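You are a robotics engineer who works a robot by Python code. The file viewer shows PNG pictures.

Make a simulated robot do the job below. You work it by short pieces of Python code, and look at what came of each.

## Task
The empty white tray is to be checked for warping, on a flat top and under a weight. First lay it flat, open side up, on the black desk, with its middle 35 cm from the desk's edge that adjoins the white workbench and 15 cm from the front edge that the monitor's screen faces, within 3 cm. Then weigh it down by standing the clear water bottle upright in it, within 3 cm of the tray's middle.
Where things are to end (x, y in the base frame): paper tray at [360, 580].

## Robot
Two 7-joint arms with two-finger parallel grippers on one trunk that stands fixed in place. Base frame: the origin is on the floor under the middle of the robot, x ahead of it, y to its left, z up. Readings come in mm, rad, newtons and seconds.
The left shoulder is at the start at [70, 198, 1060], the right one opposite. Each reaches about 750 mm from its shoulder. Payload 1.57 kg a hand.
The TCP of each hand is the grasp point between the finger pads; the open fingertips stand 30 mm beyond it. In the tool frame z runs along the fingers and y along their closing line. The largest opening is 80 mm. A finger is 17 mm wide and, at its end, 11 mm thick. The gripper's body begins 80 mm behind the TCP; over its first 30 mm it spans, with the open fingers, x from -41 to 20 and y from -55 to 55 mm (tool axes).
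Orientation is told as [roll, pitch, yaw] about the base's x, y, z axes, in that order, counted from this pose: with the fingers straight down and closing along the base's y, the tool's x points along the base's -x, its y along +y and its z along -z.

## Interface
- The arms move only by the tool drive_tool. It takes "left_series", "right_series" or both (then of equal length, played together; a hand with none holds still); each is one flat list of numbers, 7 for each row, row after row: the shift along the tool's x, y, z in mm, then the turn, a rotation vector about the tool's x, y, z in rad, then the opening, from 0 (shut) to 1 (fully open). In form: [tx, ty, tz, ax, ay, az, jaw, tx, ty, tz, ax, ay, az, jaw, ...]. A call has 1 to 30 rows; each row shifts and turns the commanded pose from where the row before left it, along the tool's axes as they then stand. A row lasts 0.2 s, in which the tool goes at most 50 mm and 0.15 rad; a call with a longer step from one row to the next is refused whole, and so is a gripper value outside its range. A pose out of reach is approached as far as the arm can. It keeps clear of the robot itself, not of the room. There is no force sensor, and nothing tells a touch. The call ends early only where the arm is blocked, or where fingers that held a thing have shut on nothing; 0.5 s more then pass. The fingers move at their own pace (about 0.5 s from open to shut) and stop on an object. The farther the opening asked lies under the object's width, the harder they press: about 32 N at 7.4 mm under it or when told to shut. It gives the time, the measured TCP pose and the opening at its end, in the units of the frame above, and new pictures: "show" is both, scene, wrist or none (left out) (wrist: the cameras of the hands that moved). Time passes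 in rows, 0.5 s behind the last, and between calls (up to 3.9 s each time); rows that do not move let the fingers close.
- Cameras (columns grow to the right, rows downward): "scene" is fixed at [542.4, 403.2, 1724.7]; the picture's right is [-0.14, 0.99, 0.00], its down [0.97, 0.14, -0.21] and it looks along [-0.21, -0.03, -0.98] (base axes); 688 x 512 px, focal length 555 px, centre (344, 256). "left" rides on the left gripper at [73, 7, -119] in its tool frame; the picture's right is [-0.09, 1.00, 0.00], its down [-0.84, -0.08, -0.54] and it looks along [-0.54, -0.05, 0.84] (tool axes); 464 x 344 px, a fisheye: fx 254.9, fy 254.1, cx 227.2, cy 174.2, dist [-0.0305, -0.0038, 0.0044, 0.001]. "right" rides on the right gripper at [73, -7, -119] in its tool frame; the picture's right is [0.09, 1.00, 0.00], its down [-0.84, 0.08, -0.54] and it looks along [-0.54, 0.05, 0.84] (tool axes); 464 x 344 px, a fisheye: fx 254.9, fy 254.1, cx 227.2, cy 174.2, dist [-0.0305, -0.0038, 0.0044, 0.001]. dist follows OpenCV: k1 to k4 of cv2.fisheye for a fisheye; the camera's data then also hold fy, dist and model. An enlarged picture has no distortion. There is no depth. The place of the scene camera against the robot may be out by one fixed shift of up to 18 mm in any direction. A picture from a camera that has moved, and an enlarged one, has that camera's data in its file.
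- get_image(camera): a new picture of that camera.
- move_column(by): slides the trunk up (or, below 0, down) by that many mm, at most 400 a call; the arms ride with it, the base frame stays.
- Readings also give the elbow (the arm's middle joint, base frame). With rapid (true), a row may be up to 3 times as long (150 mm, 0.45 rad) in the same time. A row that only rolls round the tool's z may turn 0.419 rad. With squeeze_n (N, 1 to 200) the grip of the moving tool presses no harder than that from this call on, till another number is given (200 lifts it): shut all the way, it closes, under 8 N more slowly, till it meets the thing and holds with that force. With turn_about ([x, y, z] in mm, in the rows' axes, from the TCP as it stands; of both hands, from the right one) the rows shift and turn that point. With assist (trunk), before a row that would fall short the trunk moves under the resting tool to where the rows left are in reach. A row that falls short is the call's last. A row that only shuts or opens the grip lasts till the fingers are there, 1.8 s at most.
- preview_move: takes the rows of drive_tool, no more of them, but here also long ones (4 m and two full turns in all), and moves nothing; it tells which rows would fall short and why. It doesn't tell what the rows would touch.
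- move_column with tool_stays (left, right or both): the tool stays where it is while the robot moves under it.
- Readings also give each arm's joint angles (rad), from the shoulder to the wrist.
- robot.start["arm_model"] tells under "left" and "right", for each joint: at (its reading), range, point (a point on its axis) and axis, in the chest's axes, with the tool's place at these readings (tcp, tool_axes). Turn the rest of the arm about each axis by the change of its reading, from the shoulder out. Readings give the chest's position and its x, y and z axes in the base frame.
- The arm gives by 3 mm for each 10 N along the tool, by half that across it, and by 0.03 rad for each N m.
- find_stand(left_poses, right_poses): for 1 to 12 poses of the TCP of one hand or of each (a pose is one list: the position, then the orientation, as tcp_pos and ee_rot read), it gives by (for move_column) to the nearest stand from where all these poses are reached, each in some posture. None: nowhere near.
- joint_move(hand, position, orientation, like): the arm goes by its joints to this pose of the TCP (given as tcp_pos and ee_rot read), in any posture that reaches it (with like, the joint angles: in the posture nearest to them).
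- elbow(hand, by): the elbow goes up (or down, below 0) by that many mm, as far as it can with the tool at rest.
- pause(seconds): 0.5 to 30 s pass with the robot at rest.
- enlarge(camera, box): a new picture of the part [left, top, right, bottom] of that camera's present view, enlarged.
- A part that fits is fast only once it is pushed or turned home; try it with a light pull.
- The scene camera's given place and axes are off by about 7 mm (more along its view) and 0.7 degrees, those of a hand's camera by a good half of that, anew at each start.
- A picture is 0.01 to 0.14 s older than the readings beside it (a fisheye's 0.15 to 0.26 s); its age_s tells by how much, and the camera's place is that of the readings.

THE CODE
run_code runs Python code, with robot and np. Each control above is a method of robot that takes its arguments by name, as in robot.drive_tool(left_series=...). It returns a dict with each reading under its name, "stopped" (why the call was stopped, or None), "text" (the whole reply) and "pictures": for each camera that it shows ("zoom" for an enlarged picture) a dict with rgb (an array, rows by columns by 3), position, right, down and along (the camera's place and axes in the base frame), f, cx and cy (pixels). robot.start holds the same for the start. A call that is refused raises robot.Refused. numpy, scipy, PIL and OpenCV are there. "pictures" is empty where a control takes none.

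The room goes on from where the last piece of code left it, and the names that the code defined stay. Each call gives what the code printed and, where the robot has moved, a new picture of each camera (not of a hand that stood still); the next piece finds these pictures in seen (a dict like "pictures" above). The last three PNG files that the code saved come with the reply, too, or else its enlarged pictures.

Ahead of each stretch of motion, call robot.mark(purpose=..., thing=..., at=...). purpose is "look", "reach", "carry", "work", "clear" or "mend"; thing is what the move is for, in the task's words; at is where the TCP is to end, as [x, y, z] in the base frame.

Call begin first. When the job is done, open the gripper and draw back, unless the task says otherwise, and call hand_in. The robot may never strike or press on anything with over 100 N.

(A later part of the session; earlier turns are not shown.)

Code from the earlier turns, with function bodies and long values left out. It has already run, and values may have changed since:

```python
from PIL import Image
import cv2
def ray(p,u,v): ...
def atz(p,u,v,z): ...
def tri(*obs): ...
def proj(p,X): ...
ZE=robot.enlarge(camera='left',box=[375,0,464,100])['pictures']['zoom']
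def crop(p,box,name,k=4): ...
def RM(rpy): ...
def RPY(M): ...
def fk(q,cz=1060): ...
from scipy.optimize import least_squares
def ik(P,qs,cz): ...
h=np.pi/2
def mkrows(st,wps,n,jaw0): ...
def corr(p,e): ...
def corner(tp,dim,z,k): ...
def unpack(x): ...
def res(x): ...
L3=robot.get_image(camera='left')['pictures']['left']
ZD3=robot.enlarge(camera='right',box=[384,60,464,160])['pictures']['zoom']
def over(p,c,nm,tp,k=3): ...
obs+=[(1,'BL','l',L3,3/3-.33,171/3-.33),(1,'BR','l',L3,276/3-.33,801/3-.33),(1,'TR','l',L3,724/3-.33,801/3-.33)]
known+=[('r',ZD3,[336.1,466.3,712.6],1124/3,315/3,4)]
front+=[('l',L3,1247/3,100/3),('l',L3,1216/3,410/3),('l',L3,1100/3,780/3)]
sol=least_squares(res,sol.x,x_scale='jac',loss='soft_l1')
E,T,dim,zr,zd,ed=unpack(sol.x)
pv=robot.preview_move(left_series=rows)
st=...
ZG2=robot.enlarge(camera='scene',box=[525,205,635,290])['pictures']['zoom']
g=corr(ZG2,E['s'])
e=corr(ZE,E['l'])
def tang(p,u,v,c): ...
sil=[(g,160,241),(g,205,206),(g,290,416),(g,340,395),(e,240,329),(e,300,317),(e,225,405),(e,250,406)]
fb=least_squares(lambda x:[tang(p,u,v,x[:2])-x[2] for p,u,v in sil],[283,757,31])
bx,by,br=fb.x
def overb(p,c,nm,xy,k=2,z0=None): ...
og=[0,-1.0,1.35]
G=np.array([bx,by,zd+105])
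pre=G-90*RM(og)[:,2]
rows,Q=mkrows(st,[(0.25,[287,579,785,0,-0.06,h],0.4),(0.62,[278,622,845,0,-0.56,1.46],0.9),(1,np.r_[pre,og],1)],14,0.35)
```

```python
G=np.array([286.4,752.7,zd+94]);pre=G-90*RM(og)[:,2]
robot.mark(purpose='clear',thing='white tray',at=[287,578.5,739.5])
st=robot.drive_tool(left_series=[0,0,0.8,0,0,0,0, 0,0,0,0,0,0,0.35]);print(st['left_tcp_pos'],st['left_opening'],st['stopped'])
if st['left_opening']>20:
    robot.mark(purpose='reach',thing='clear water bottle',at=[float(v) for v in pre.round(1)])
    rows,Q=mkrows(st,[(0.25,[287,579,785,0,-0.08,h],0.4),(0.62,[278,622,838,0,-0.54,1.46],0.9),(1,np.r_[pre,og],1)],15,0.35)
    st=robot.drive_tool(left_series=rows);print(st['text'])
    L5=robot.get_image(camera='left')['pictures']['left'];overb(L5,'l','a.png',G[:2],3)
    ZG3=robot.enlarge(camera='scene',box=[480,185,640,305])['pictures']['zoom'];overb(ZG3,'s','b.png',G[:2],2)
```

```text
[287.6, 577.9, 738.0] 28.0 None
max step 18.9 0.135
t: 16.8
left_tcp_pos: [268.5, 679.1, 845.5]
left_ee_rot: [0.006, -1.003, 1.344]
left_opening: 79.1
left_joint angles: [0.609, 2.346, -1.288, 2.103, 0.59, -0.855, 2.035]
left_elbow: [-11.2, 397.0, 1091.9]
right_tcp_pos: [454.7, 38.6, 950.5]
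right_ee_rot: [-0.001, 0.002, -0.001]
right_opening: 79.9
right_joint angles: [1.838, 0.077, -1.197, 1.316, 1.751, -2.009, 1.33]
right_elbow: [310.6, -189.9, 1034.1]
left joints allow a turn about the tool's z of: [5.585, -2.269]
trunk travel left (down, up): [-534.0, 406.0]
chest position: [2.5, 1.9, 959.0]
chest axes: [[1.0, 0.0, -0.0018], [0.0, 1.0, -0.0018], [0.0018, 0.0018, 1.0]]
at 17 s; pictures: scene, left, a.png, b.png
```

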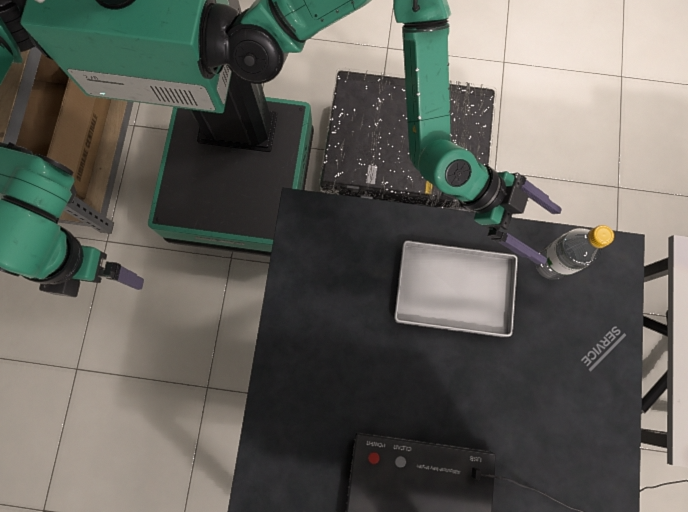

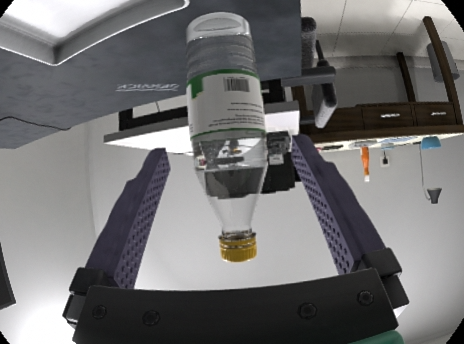

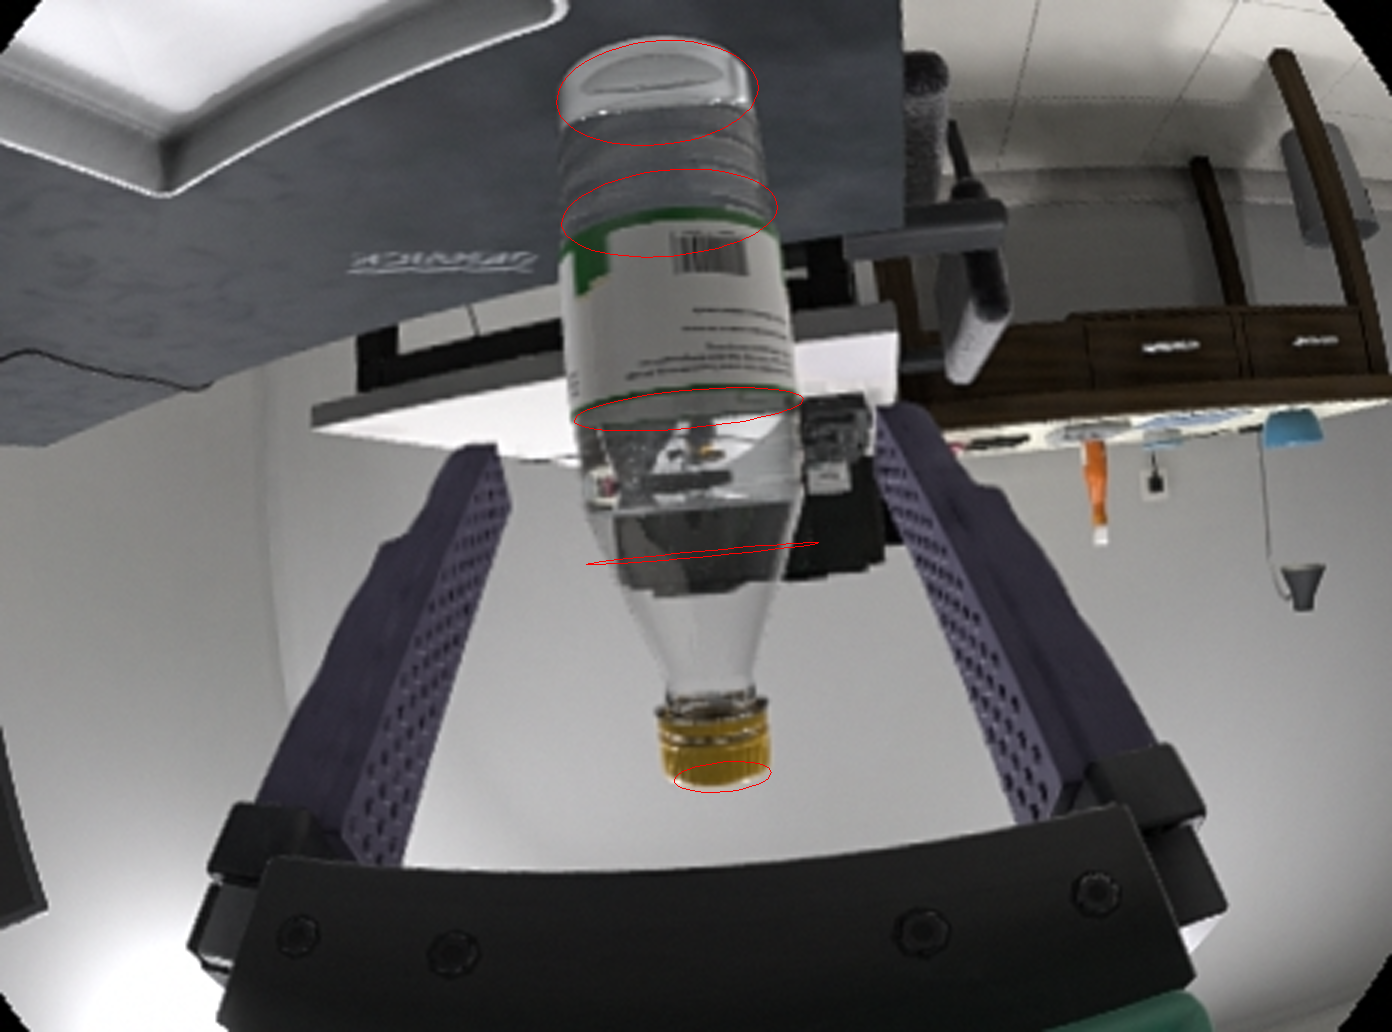

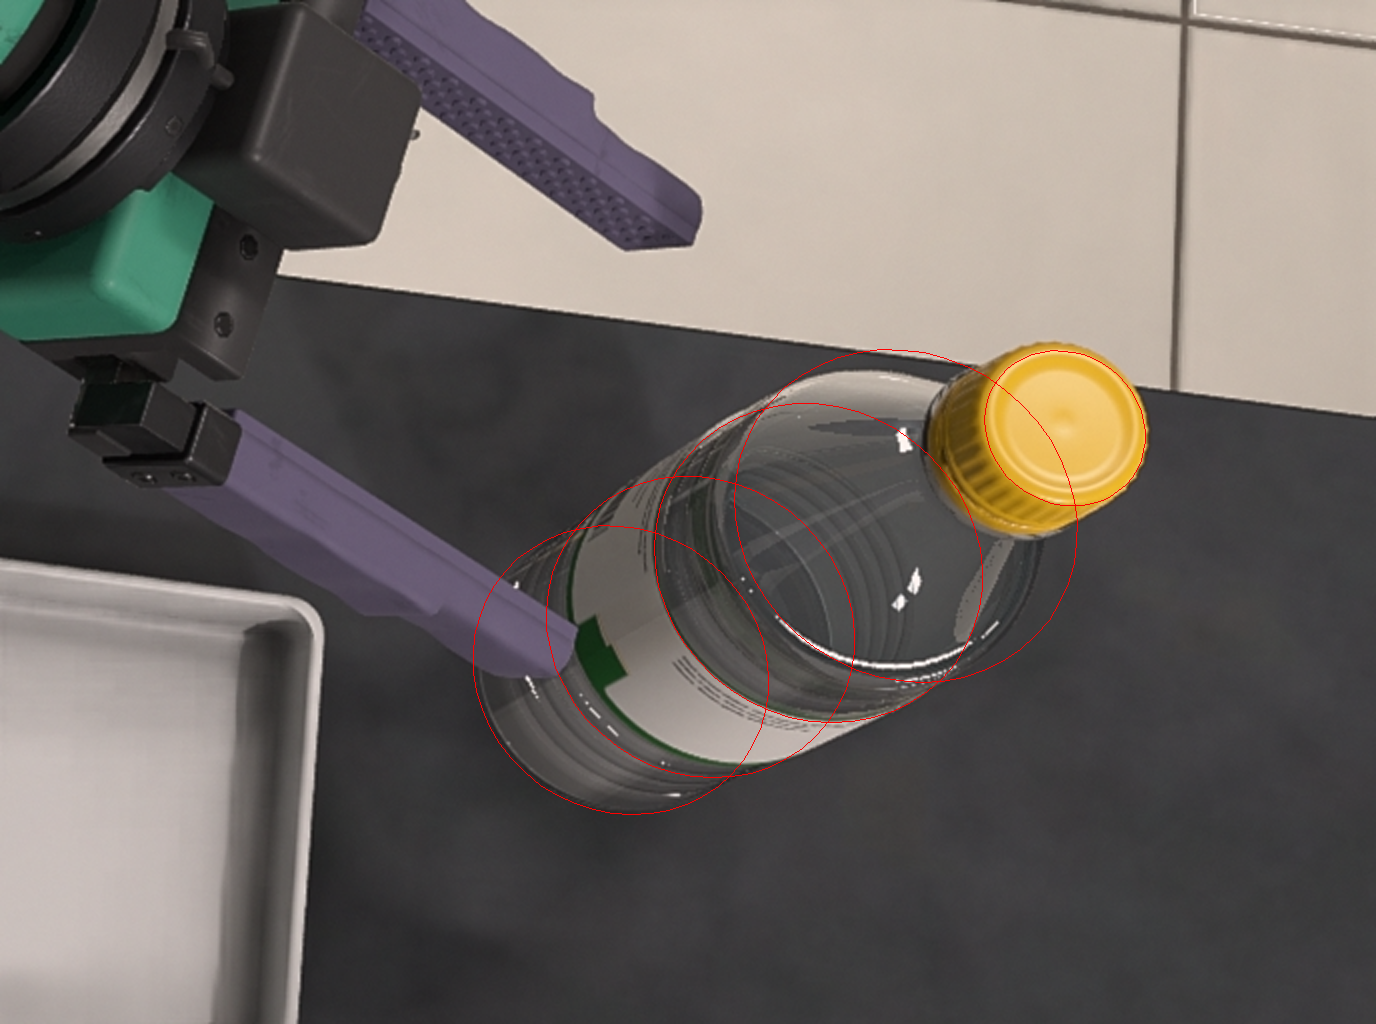

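```python
G=np.array([287.2,752.6,zd+94])
robot.mark(purpose='reach',thing='clear water bottle',at=[float(v) for v in G.round(1)])
rows,Q=mkrows(st,[(1,np.r_[G,og],1)],7,1.0)
rows+=[0,0,0,0,0,0,0.0]
st=robot.drive_tool(left_series=rows,squeeze_n=25);print(st['text'])
L6=robot.get_image(camera='left')['pictures']['left'];overb(L6,'l','a.png',G[:2],2)
ZG4=robot.enlarge(camera='scene',box=[480,185,640,305])['pictures']['zoom'];overb(ZG4,'s','b.png',G[:2],1)
gp=np.array(st['left_tcp_pos']);gr=np.array(st['left_ee_rot'])
op=[gr[0],gr[1],1.05]
rows,Q=mkrows(st,[(0.22,[gp[0]+1,gp[1]-2,gp[2]+48,*gr],0),(0.5,[328,665,gp[2]+62,gr[0],gr[1],1.2],0),(0.76,[359,583,gp[2]+40,*op],0),(1,[361,579,gp[2]+3,*op],0)],20,0)
print(robot.preview_move(left_series=rows+[-10,0,-25,0,-0.07,0,1]*4)['text'])
```

```text
max step 17.0 0.001
t: 19.7
left_tcp_pos: [287.1, 753.7, 796.2]
left_ee_rot: [0.002, -0.996, 1.356]
left_opening: 60.2
left_joint angles: [0.569, 2.049, -1.325, 1.686, 0.553, -0.726, 1.997]
left_elbow: [25.5, 431.6, 1041.1]
right_tcp_pos: [454.7, 38.8, 950.5]
right_ee_rot: [-0.001, 0.002, -0.001]
right_opening: 79.9
right_joint angles: [1.838, 0.079, -1.197, 1.318, 1.751, -2.011, 1.33]
right_elbow: [310.6, -189.9, 1034.1]
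left joints allow a turn about the tool's z of: [6.283, -1.222]
trunk travel left (down, up): [-534.0, 406.0]
chest position: [2.4, 2.7, 960.8]
chest axes: [[1.0, 0.0, -0.002], [0.0, 1.0, -0.0023], [0.002, 0.0023, 1.0]]
max step 29.0 0.049
left hand would fall short: row 24 (row 24: joint 2, 3, 4 at its end (1 is at the shoulder); short by 5.0 mm and 0.017 rad; another posture of the arm reaches the last pose; with assist the robot looks for a place from which the rows are in reach)
at 20 s; pictures: scene, left, a.png, b.png
```

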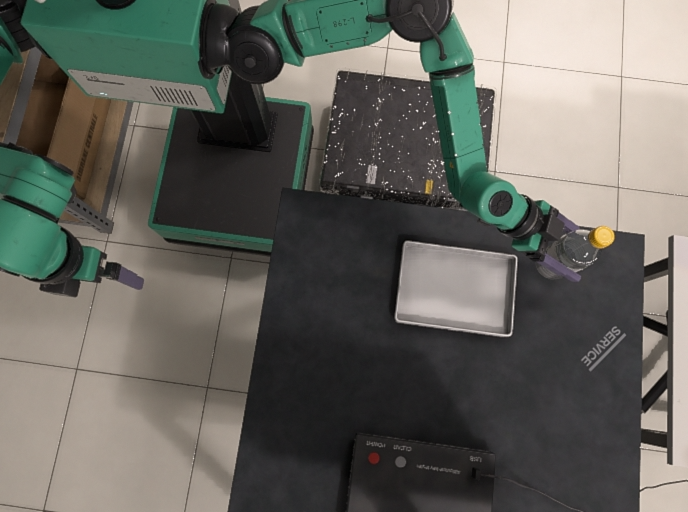

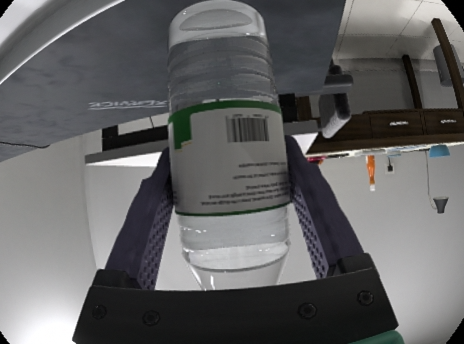

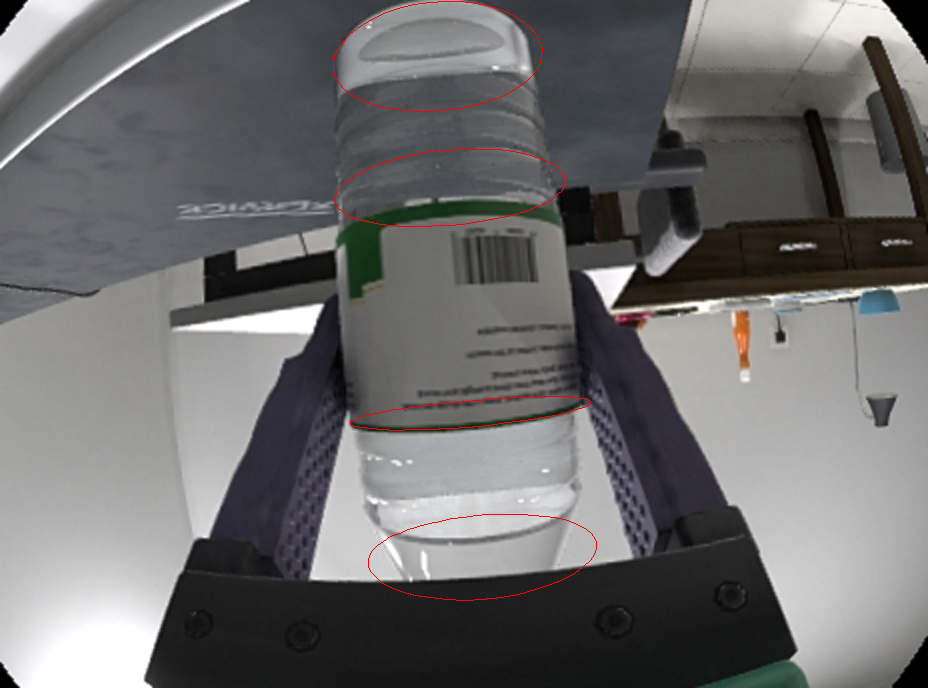

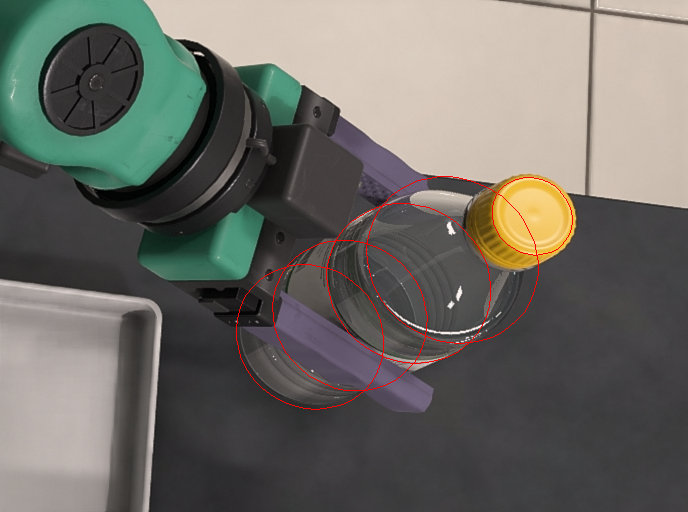

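```python
for yw in (1.356,1.2):
    op=[gr[0],gr[1],yw]
    rows,Q=mkrows(st,[(0.22,[gp[0]+1,gp[1]-2,gp[2]+48,*gr],0),(0.5,[328,665,gp[2]+62,gr[0],gr[1],(yw+gr[2])/2],0),(0.76,[359,583,gp[2]+40,*op],0),(1,[361,579,gp[2]+3,*op],0)],20,0)
    fake={'left_tcp_pos':[361,579,gp[2]+3],'left_ee_rot':op}
    d=np.array([np.cos(yw),np.sin(yw)])
    r2,_=mkrows(fake,[(1,[*(np.array([361,579])-125*d),gp[2]+65,0,-0.55,yw],1)],9,1)
    print(yw,robot.preview_move(left_series=rows+r2)['text'])
    q=np.array(st['left_joint angles'])
    for P in list(Q[::4])+list(_[::3]):
        q,e_=ik(P[:6],q,960);print(q.round(2),round(e_,1))
```

```text
max step 29.0 0.0
max step 20.5 0.065
1.356 every row is in reach
[ 0.56  2.03 -1.32  1.67  0.56 -0.72  1.99] 0.0
[ 0.55  2.11 -1.24  1.71  0.67 -0.74  1.88] 0.0
[ 0.55  2.16 -1.14  1.86  0.72 -0.88  1.87] 0.0
[ 0.52  2.09 -0.95  2.14  0.71 -1.24  1.99] 0.0
[ 0.47  1.99 -0.92  2.18  0.64 -1.36  2.08] 0.0
[ 0.44  1.94 -0.96  2.16  0.58 -1.36  2.13] 0.0
[ 0.44  1.94 -0.96  2.16  0.58 -1.36  2.13] 0.0
[ 0.53  2.   -0.89  2.28  0.8  -1.4   2.05] 0.0
[ 0.67  2.03 -0.75  2.39  1.15 -1.52  1.95] 0.0
[ 0.75  2.   -0.64  2.41  1.37 -1.63  1.92] 0.0
max step 29.0 0.026
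max step 20.5 0.065
1.2 every row is in reach
[ 0.56  2.03 -1.32  1.67  0.56 -0.72  1.99] 0.0
[ 0.55  2.11 -1.24  1.71  0.67 -0.74  1.88] 0.0
[ 0.56  2.18 -1.16  1.86  0.71 -0.84  1.86] 0.0
[ 0.56  2.18 -1.05  2.17  0.64 -1.06  1.97] 0.0
[ 0.53  2.1  -1.05  2.23  0.54 -1.15  2.06] 0.0
[ 0.5   2.05 -1.09  2.21  0.47 -1.15  2.12] 0.0
[ 0.5   2.05 -1.09  2.21  0.47 -1.15  2.12] 0.0
[ 0.57  2.15 -1.02  2.35  0.72 -1.17  2.  ] 0.0
[ 0.72  2.23 -0.87  2.48  1.14 -1.27  1.83] 0.0
[ 1.67  1.95 -1.43  2.49  1.18 -1.81  1.64] 0.6
at 20 s; pictures: scene
```

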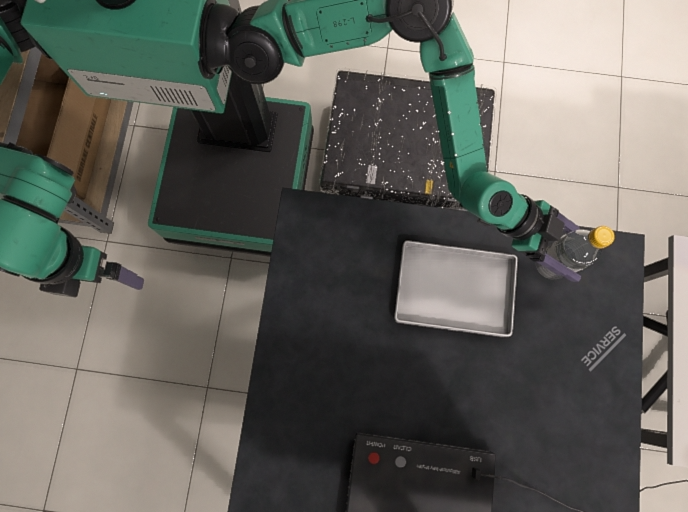

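```python
robot.mark(purpose='carry',thing='clear water bottle',at=[361,579.5,float(gp[2]+2.5)])
rows,Q=mkrows(st,[(0.22,[gp[0]+1,gp[1]-3,gp[2]+45,*gr],0),(0.48,[326,670,gp[2]+60,*gr],0),(0.74,[359,584,gp[2]+34,*gr],0),(1,[361,579.5,gp[2]+2.5,*gr],0)],20,0)
st=robot.drive_tool(left_series=rows);print(st['text'])
L7=robot.get_image(camera='left')['pictures']['left']
Image.fromarray(cv2.resize(np.hstack([L6['rgb'][:,120:340],L7['rgb'][:,120:340]]),None,fx=3,fy=3,interpolation=cv2.INTER_CUBIC)).save('a.png')
ZA5=robot.enlarge(camera='scene',box=[375,215,545,345])['pictures']['zoom'];overb(ZA5,'s','b.png',(361,579),2,zd+3)
ZD5=robot.enlarge(camera='right',box=[394,50,464,150])['pictures']['zoom'];Image.fromarray(ZD5['rgb']).resize((928,928)).save('c.png')
```

```text
max step 29.8 0.0
t: 24.0
left_tcp_pos: [360.6, 578.2, 801.5]
left_ee_rot: [0.002, -1.001, 1.357]
left_opening: 60.2
left_joint angles: [0.403, 1.97, -0.935, 2.182, 0.583, -1.349, 2.157]
left_elbow: [55.7, 438.0, 1036.9]
right_tcp_pos: [454.5, 38.5, 950.7]
right_ee_rot: [-0.001, 0.002, -0.001]
right_opening: 79.9
right_joint angles: [1.838, 0.079, -1.197, 1.319, 1.751, -2.009, 1.332]
right_elbow: [310.6, -189.9, 1034.1]
left joints allow a turn about the tool's z of: [5.585, -0.873]
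trunk travel left (down, up): [-534.0, 406.0]
chest position: [1.9, 3.0, 959.1]
chest axes: [[1.0, 0.0, -0.0021], [0.0, 1.0, -0.0018], [0.0021, 0.0018, 1.0]]
at 24 s; pictures: scene, left, a.png, b.png, c.png
```

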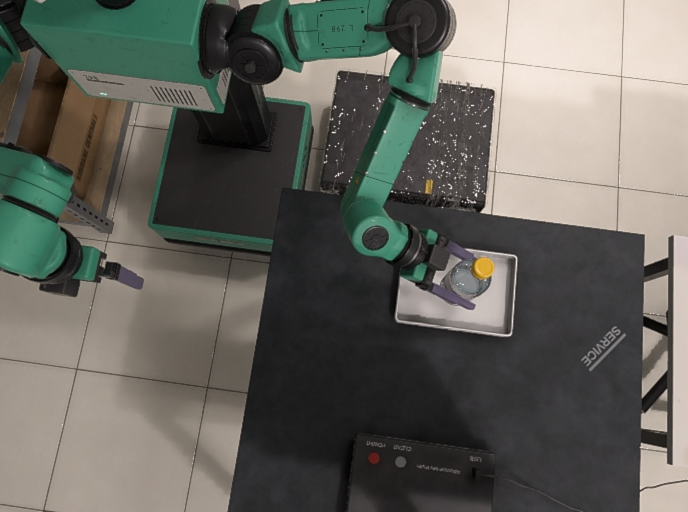

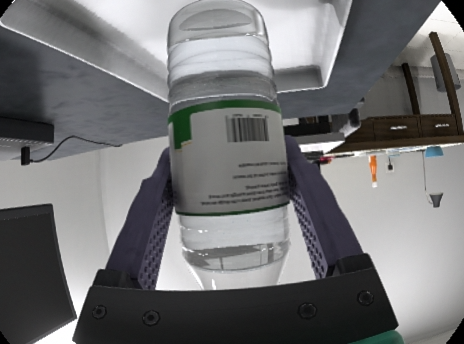

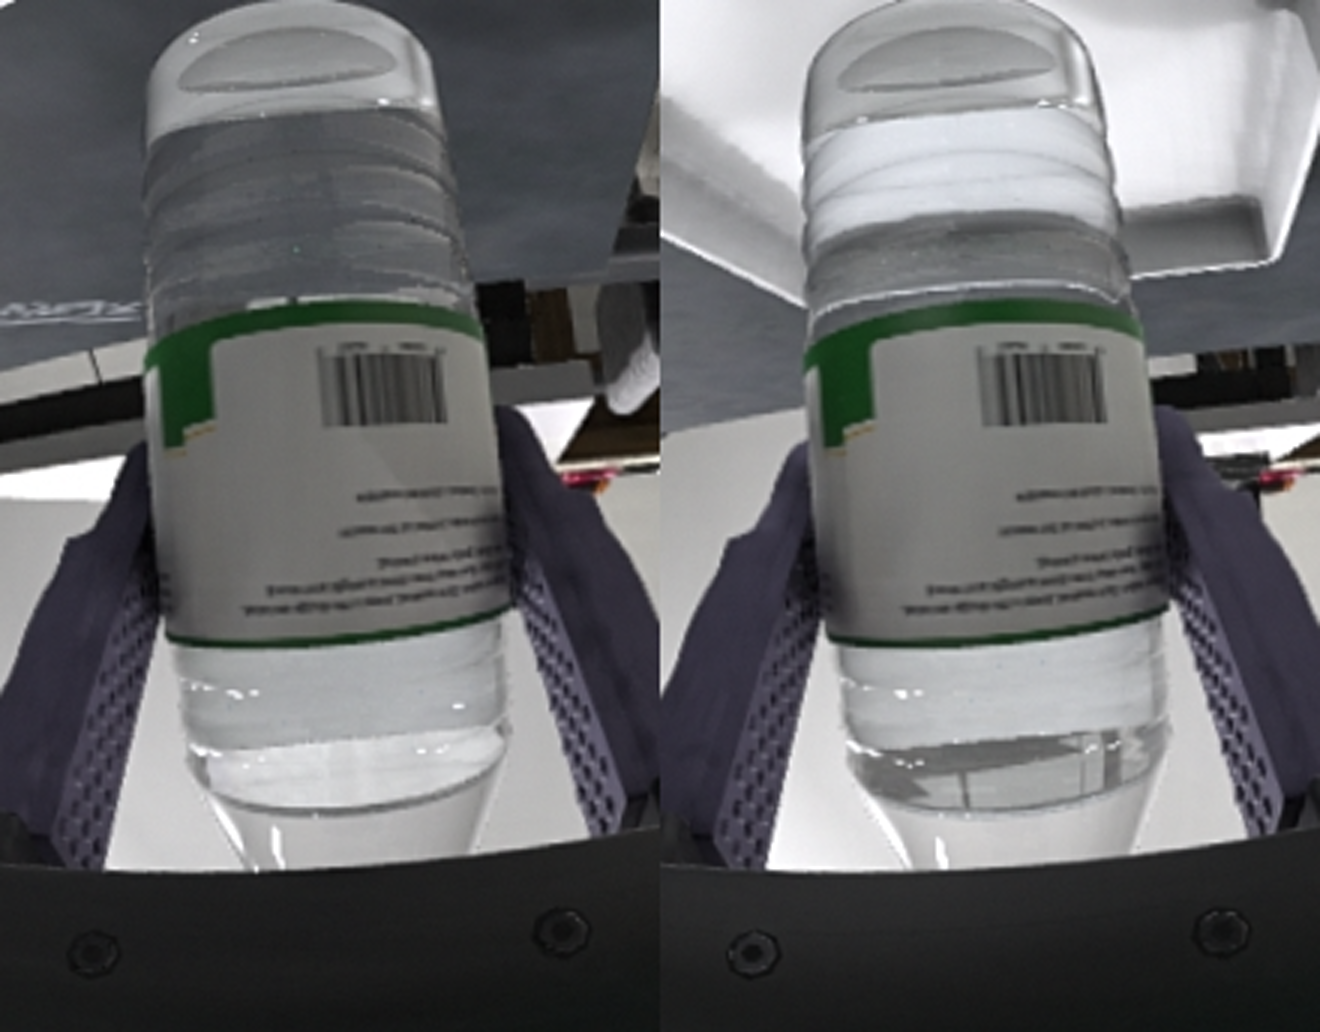

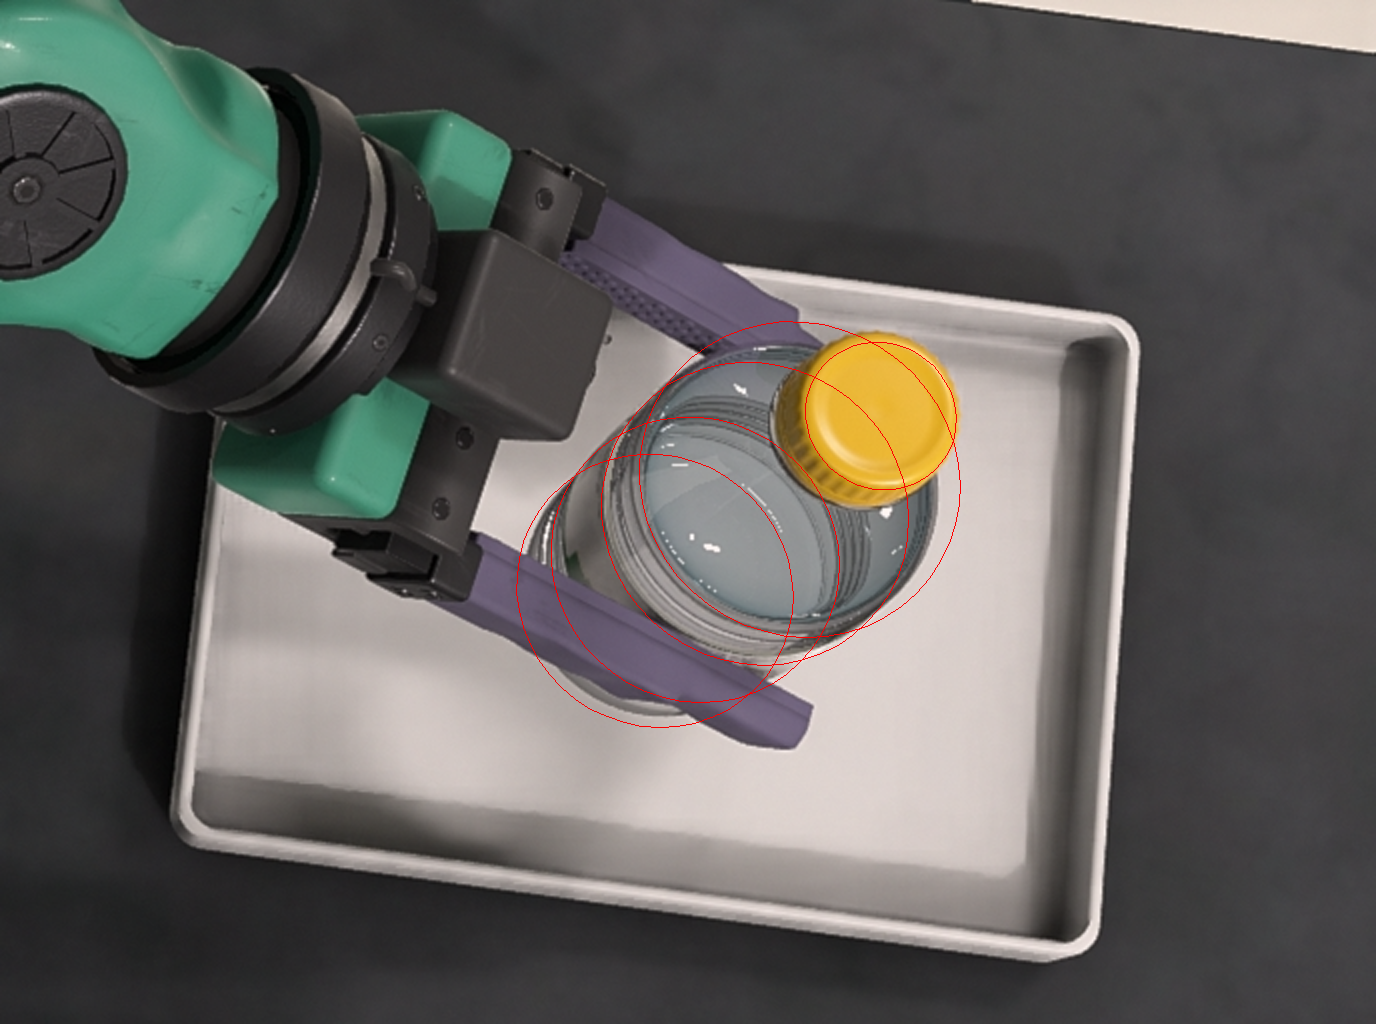

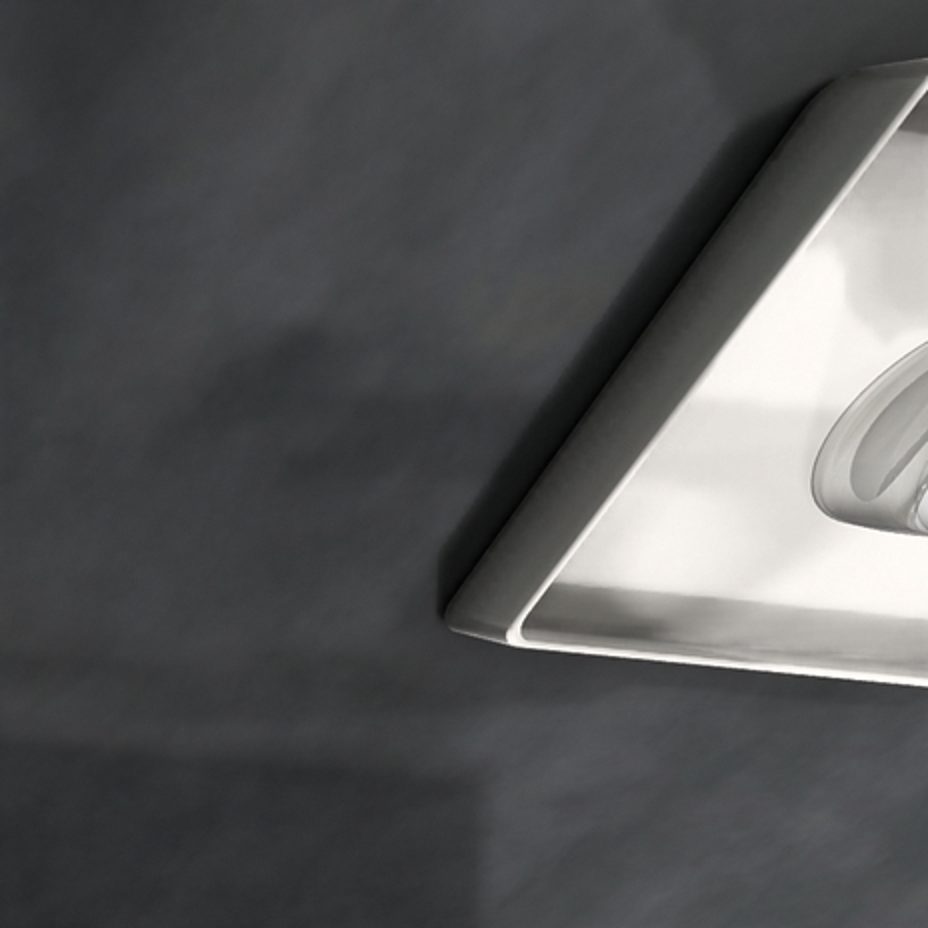

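```python
M=RM(st['left_ee_rot'])
robot.mark(purpose='carry',thing='clear water bottle',at=[360.6,578.2,799.5])
st=robot.drive_tool(left_series=[float(v) for v in M.T@[0,0,-2.0]]+[0,0,0,0]);print(st['left_tcp_pos'],st['left_ee_rot'],st['left_opening'],st['stopped'])
robot.mark(purpose='clear',thing='clear water bottle',at=[360.6,578.2,799.5])
st=robot.drive_tool(left_series=[0,0,0,0,0,0,1.0]);print(st['left_tcp_pos'],st['left_ee_rot'],st['left_opening'],st['stopped'])
L8=robot.get_image(camera='left')['pictures']['left']
Image.fromarray(cv2.resize(np.hstack([L7['rgb'][:,120:340],L8['rgb'][:,120:340]]),None,fx=3,fy=3,interpolation=cv2.INTER_CUBIC)).save('a.png')
p=np.array(st['left_tcp_pos']);yw=st['left_ee_rot'][2];d=np.array([np.cos(yw),np.sin(yw)])
end=[*(p[:2]-125*d),p[2]+70]
rows,Q=mkrows(st,[(0.4,[*(p[:2]-55*d),p[2]+24,0,-0.87,yw],1),(1,[*end,0,-0.55,yw],1)],9,1)
print(robot.preview_move(left_series=rows)['text'])
for P in Q: print([round(float((P[:2]+(RM(P[3:6])@np.array(k))[:2]-p[:2])@d)) for k in ([-41,0,-80],[-80,0,-110],[0,0,30])])
```

```text
[360.6, 577.9, 801.4] [0.0, -1.001, 1.357] 60.2 None
[360.9, 578.9, 796.9] [0.002, -1.001, 1.356] 80.2 None
max step 20.9 0.072
every row is in reach
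[-45, -49, 25]
[-53, -56, 16]
[-65, -67, 2]
[-78, -78, -16]
[-92, -89, -36]
[-105, -99, -55]
[-115, -106, -74]
[-124, -111, -90]
[-129, -113, -102]
[-132, -114, -109]
at 25 s; pictures: scene, left, a.png
```

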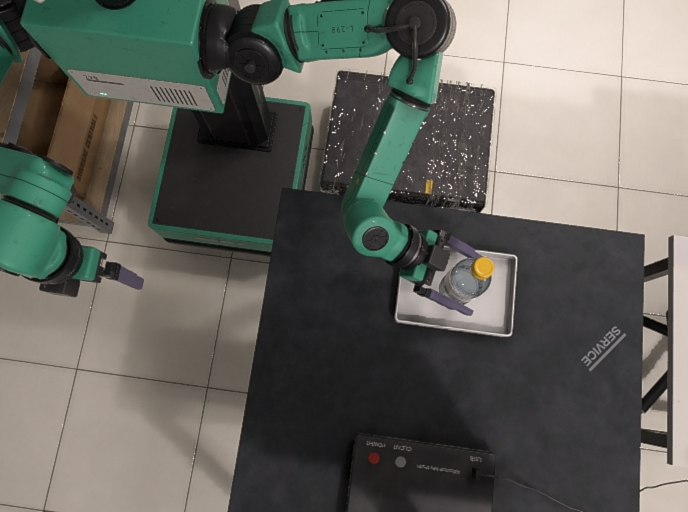

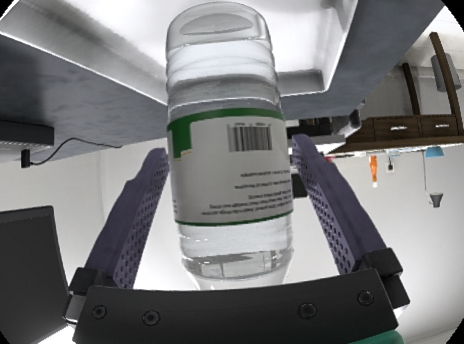

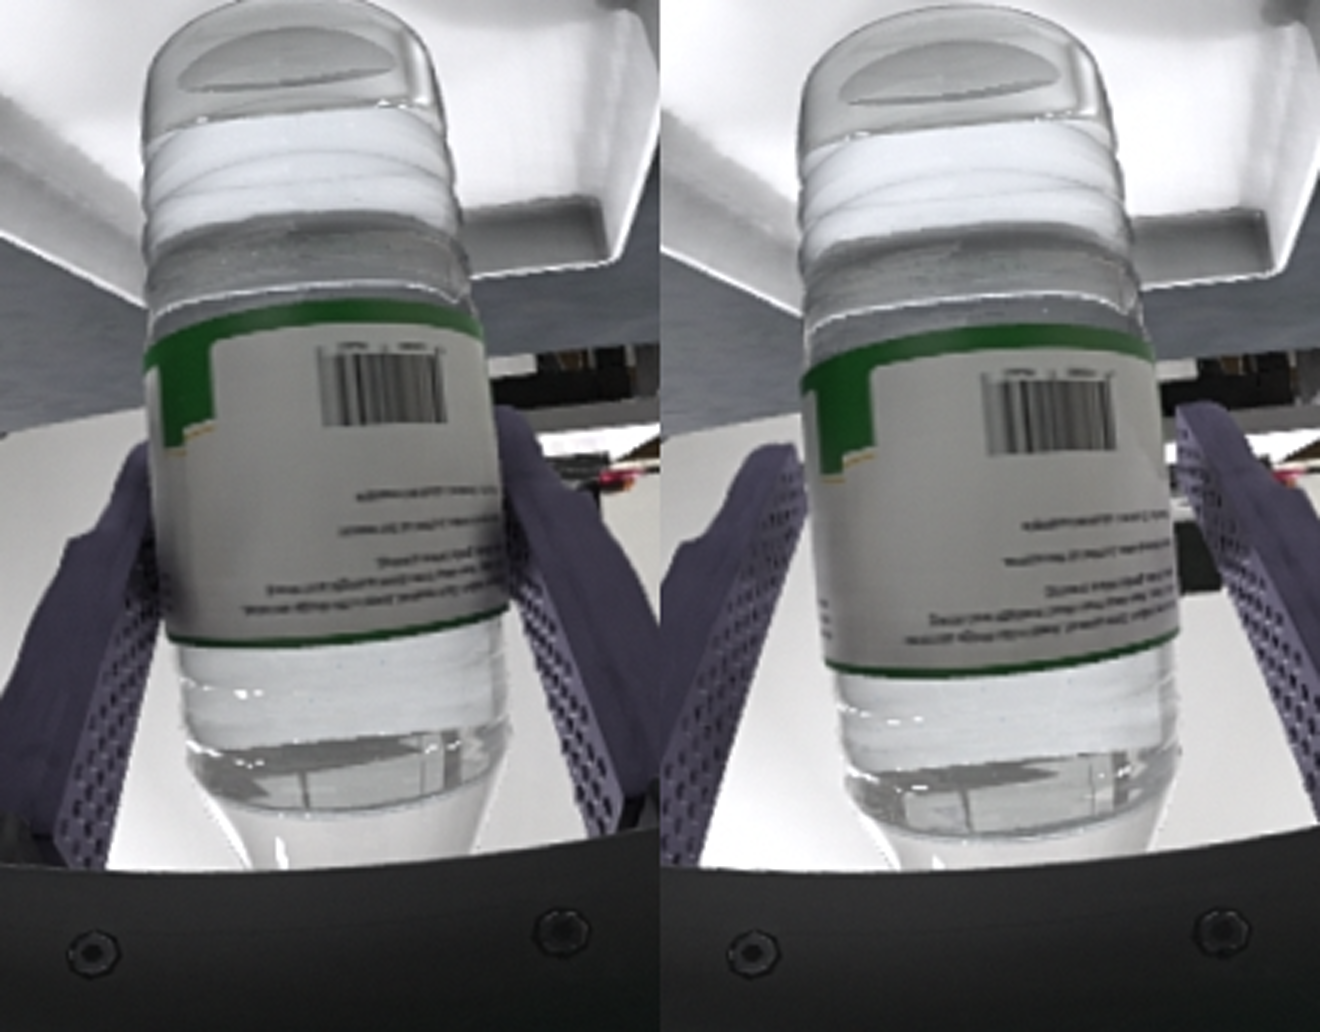

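```python
robot.mark(purpose='clear',thing='clear water bottle',at=[round(float(v),1) for v in end])
st=robot.drive_tool(left_series=rows);print(st['text'])
ZA6=robot.enlarge(camera='scene',box=[375,215,545,345])['pictures']['zoom'];overb(ZA6,'s','b.png',(361,579),2,zd+4);over(ZA6,'s','c.png',[360,580,0],2)
g=corr(ZA6,E['s'])
c_=(atz(g,1141/2,314/2,zr)+atz(g,176/2,842/2,zr))/2
print('tray middle',c_,'from bench edge',ed[2]-c_[1],'from front',c_[0]-ed[0])
im=ZA6['rgb'].astype(int);m=(im[...,0]-im[...,2]>110)&(im[...,0]>200);v,u=np.nonzero(m);print('cap',atz(g,u.mean(),v.mean(),zd+4+214))
```

```text
t: 27.5
left_tcp_pos: [334.5, 455.0, 867.1]
left_ee_rot: [0.002, -0.551, 1.347]
left_opening: 80.2
left_joint angles: [0.731, 2.037, -0.602, 2.424, 1.408, -1.613, 1.909]
left_elbow: [23.5, 430.3, 1049.0]
right_tcp_pos: [454.7, 38.7, 950.5]
right_ee_rot: [-0.001, 0.002, -0.001]
right_opening: 79.9
right_joint angles: [1.838, 0.075, -1.197, 1.318, 1.751, -2.009, 1.332]
right_elbow: [311.2, -191.9, 1036.2]
left joints allow a turn about the tool's z of: [4.887, -1.047]
trunk travel left (down, up): [-534.0, 406.0]
chest position: [1.5, 1.5, 960.2]
chest axes: [[1.0, 0.0, -0.0021], [0.0, 1.0, -0.0014], [0.0021, 0.0014, 1.0]]
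tray middle [359.868 578.54  724.821] from bench edge 347.09485529648555 from front 153.9494582662738
cap [360.745 579.217 920.437]
at 28 s; pictures: scene, left, b.png, c.png
```

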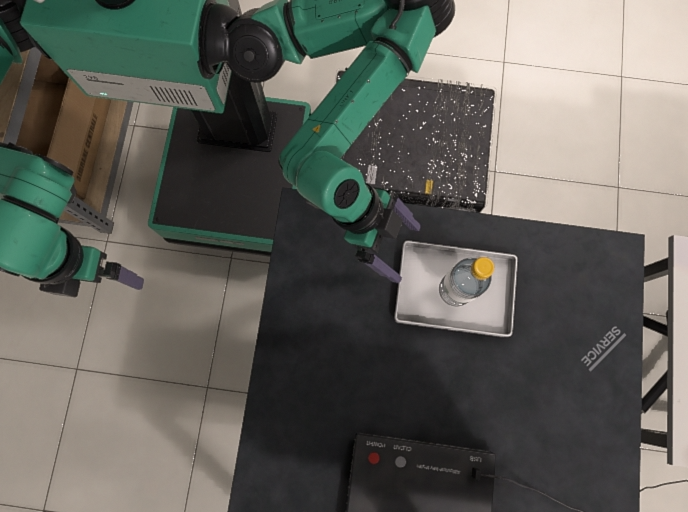

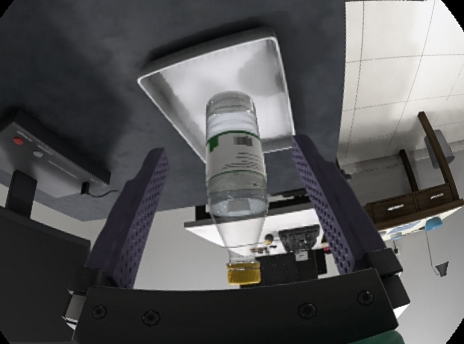

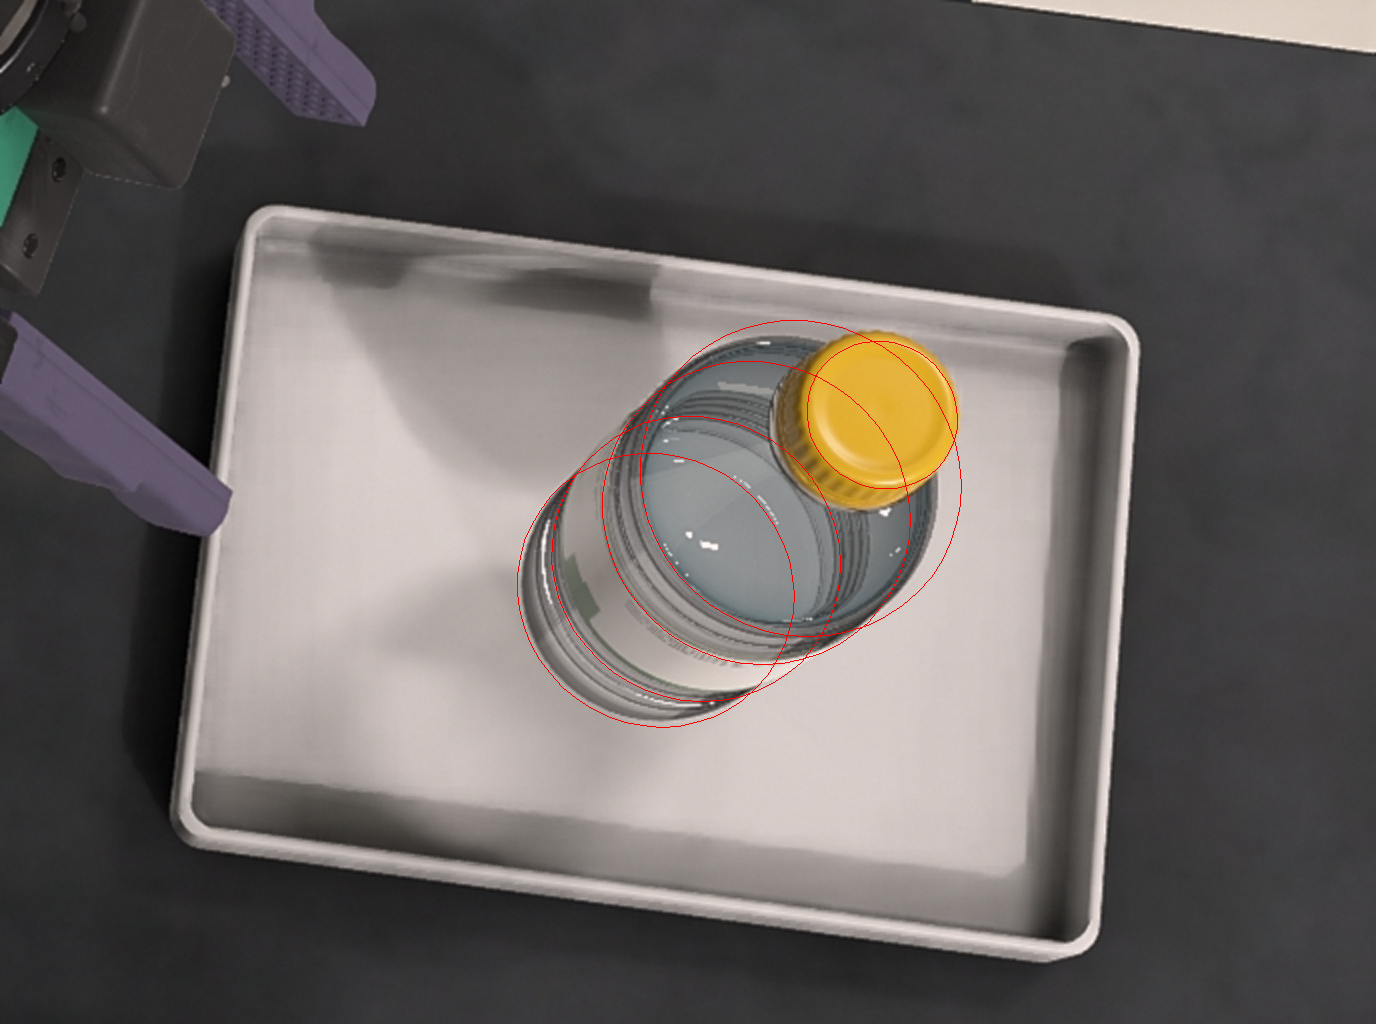

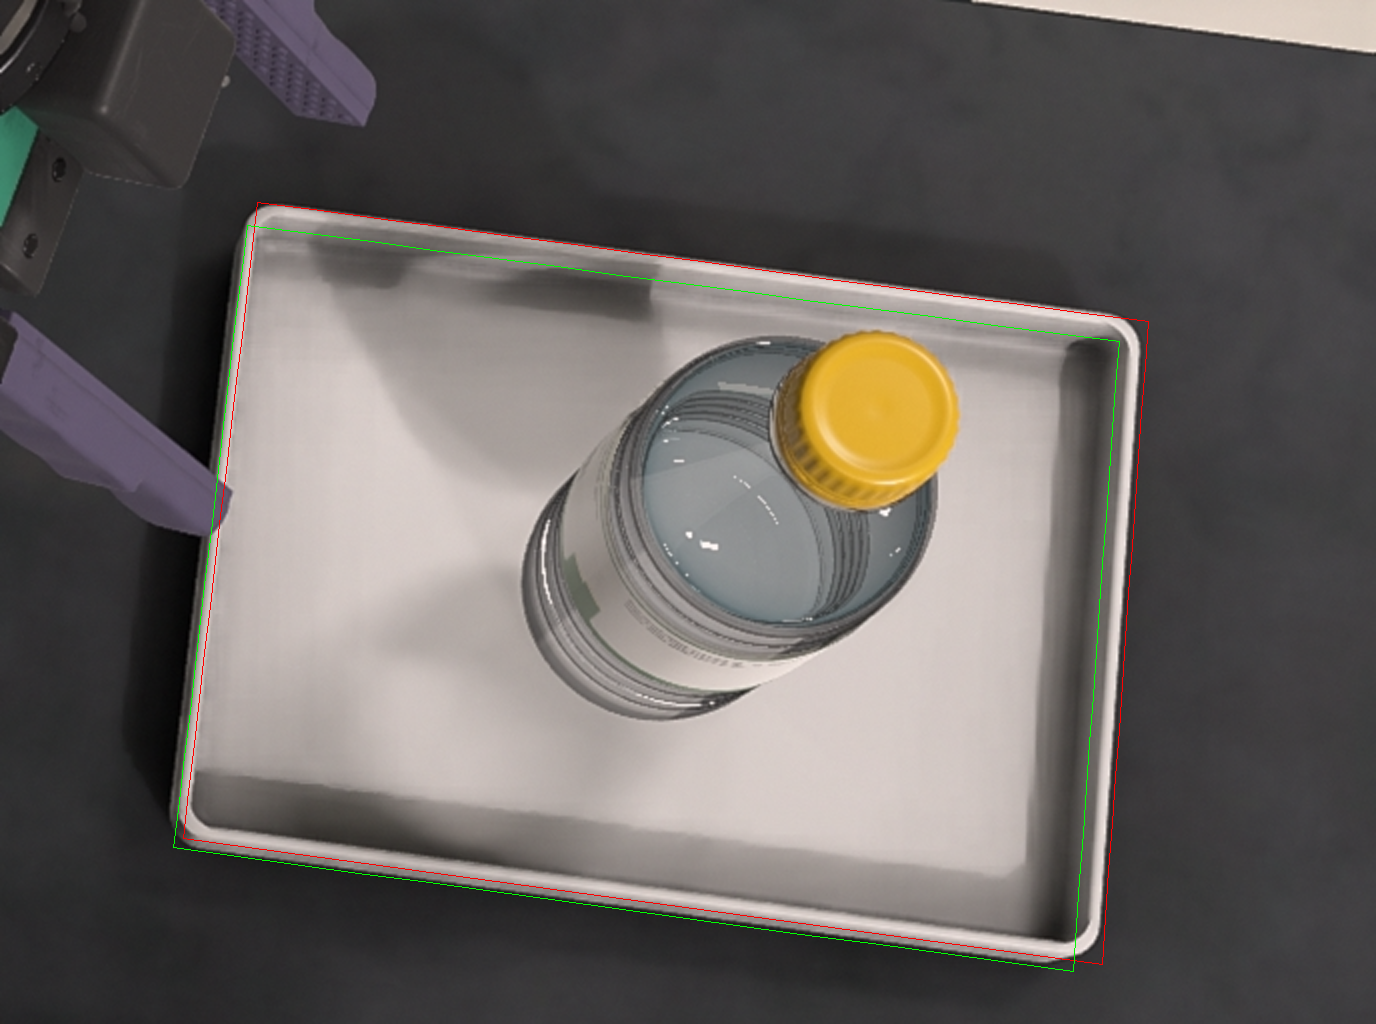

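Request:
hand_in()

```text
Handed in.
```

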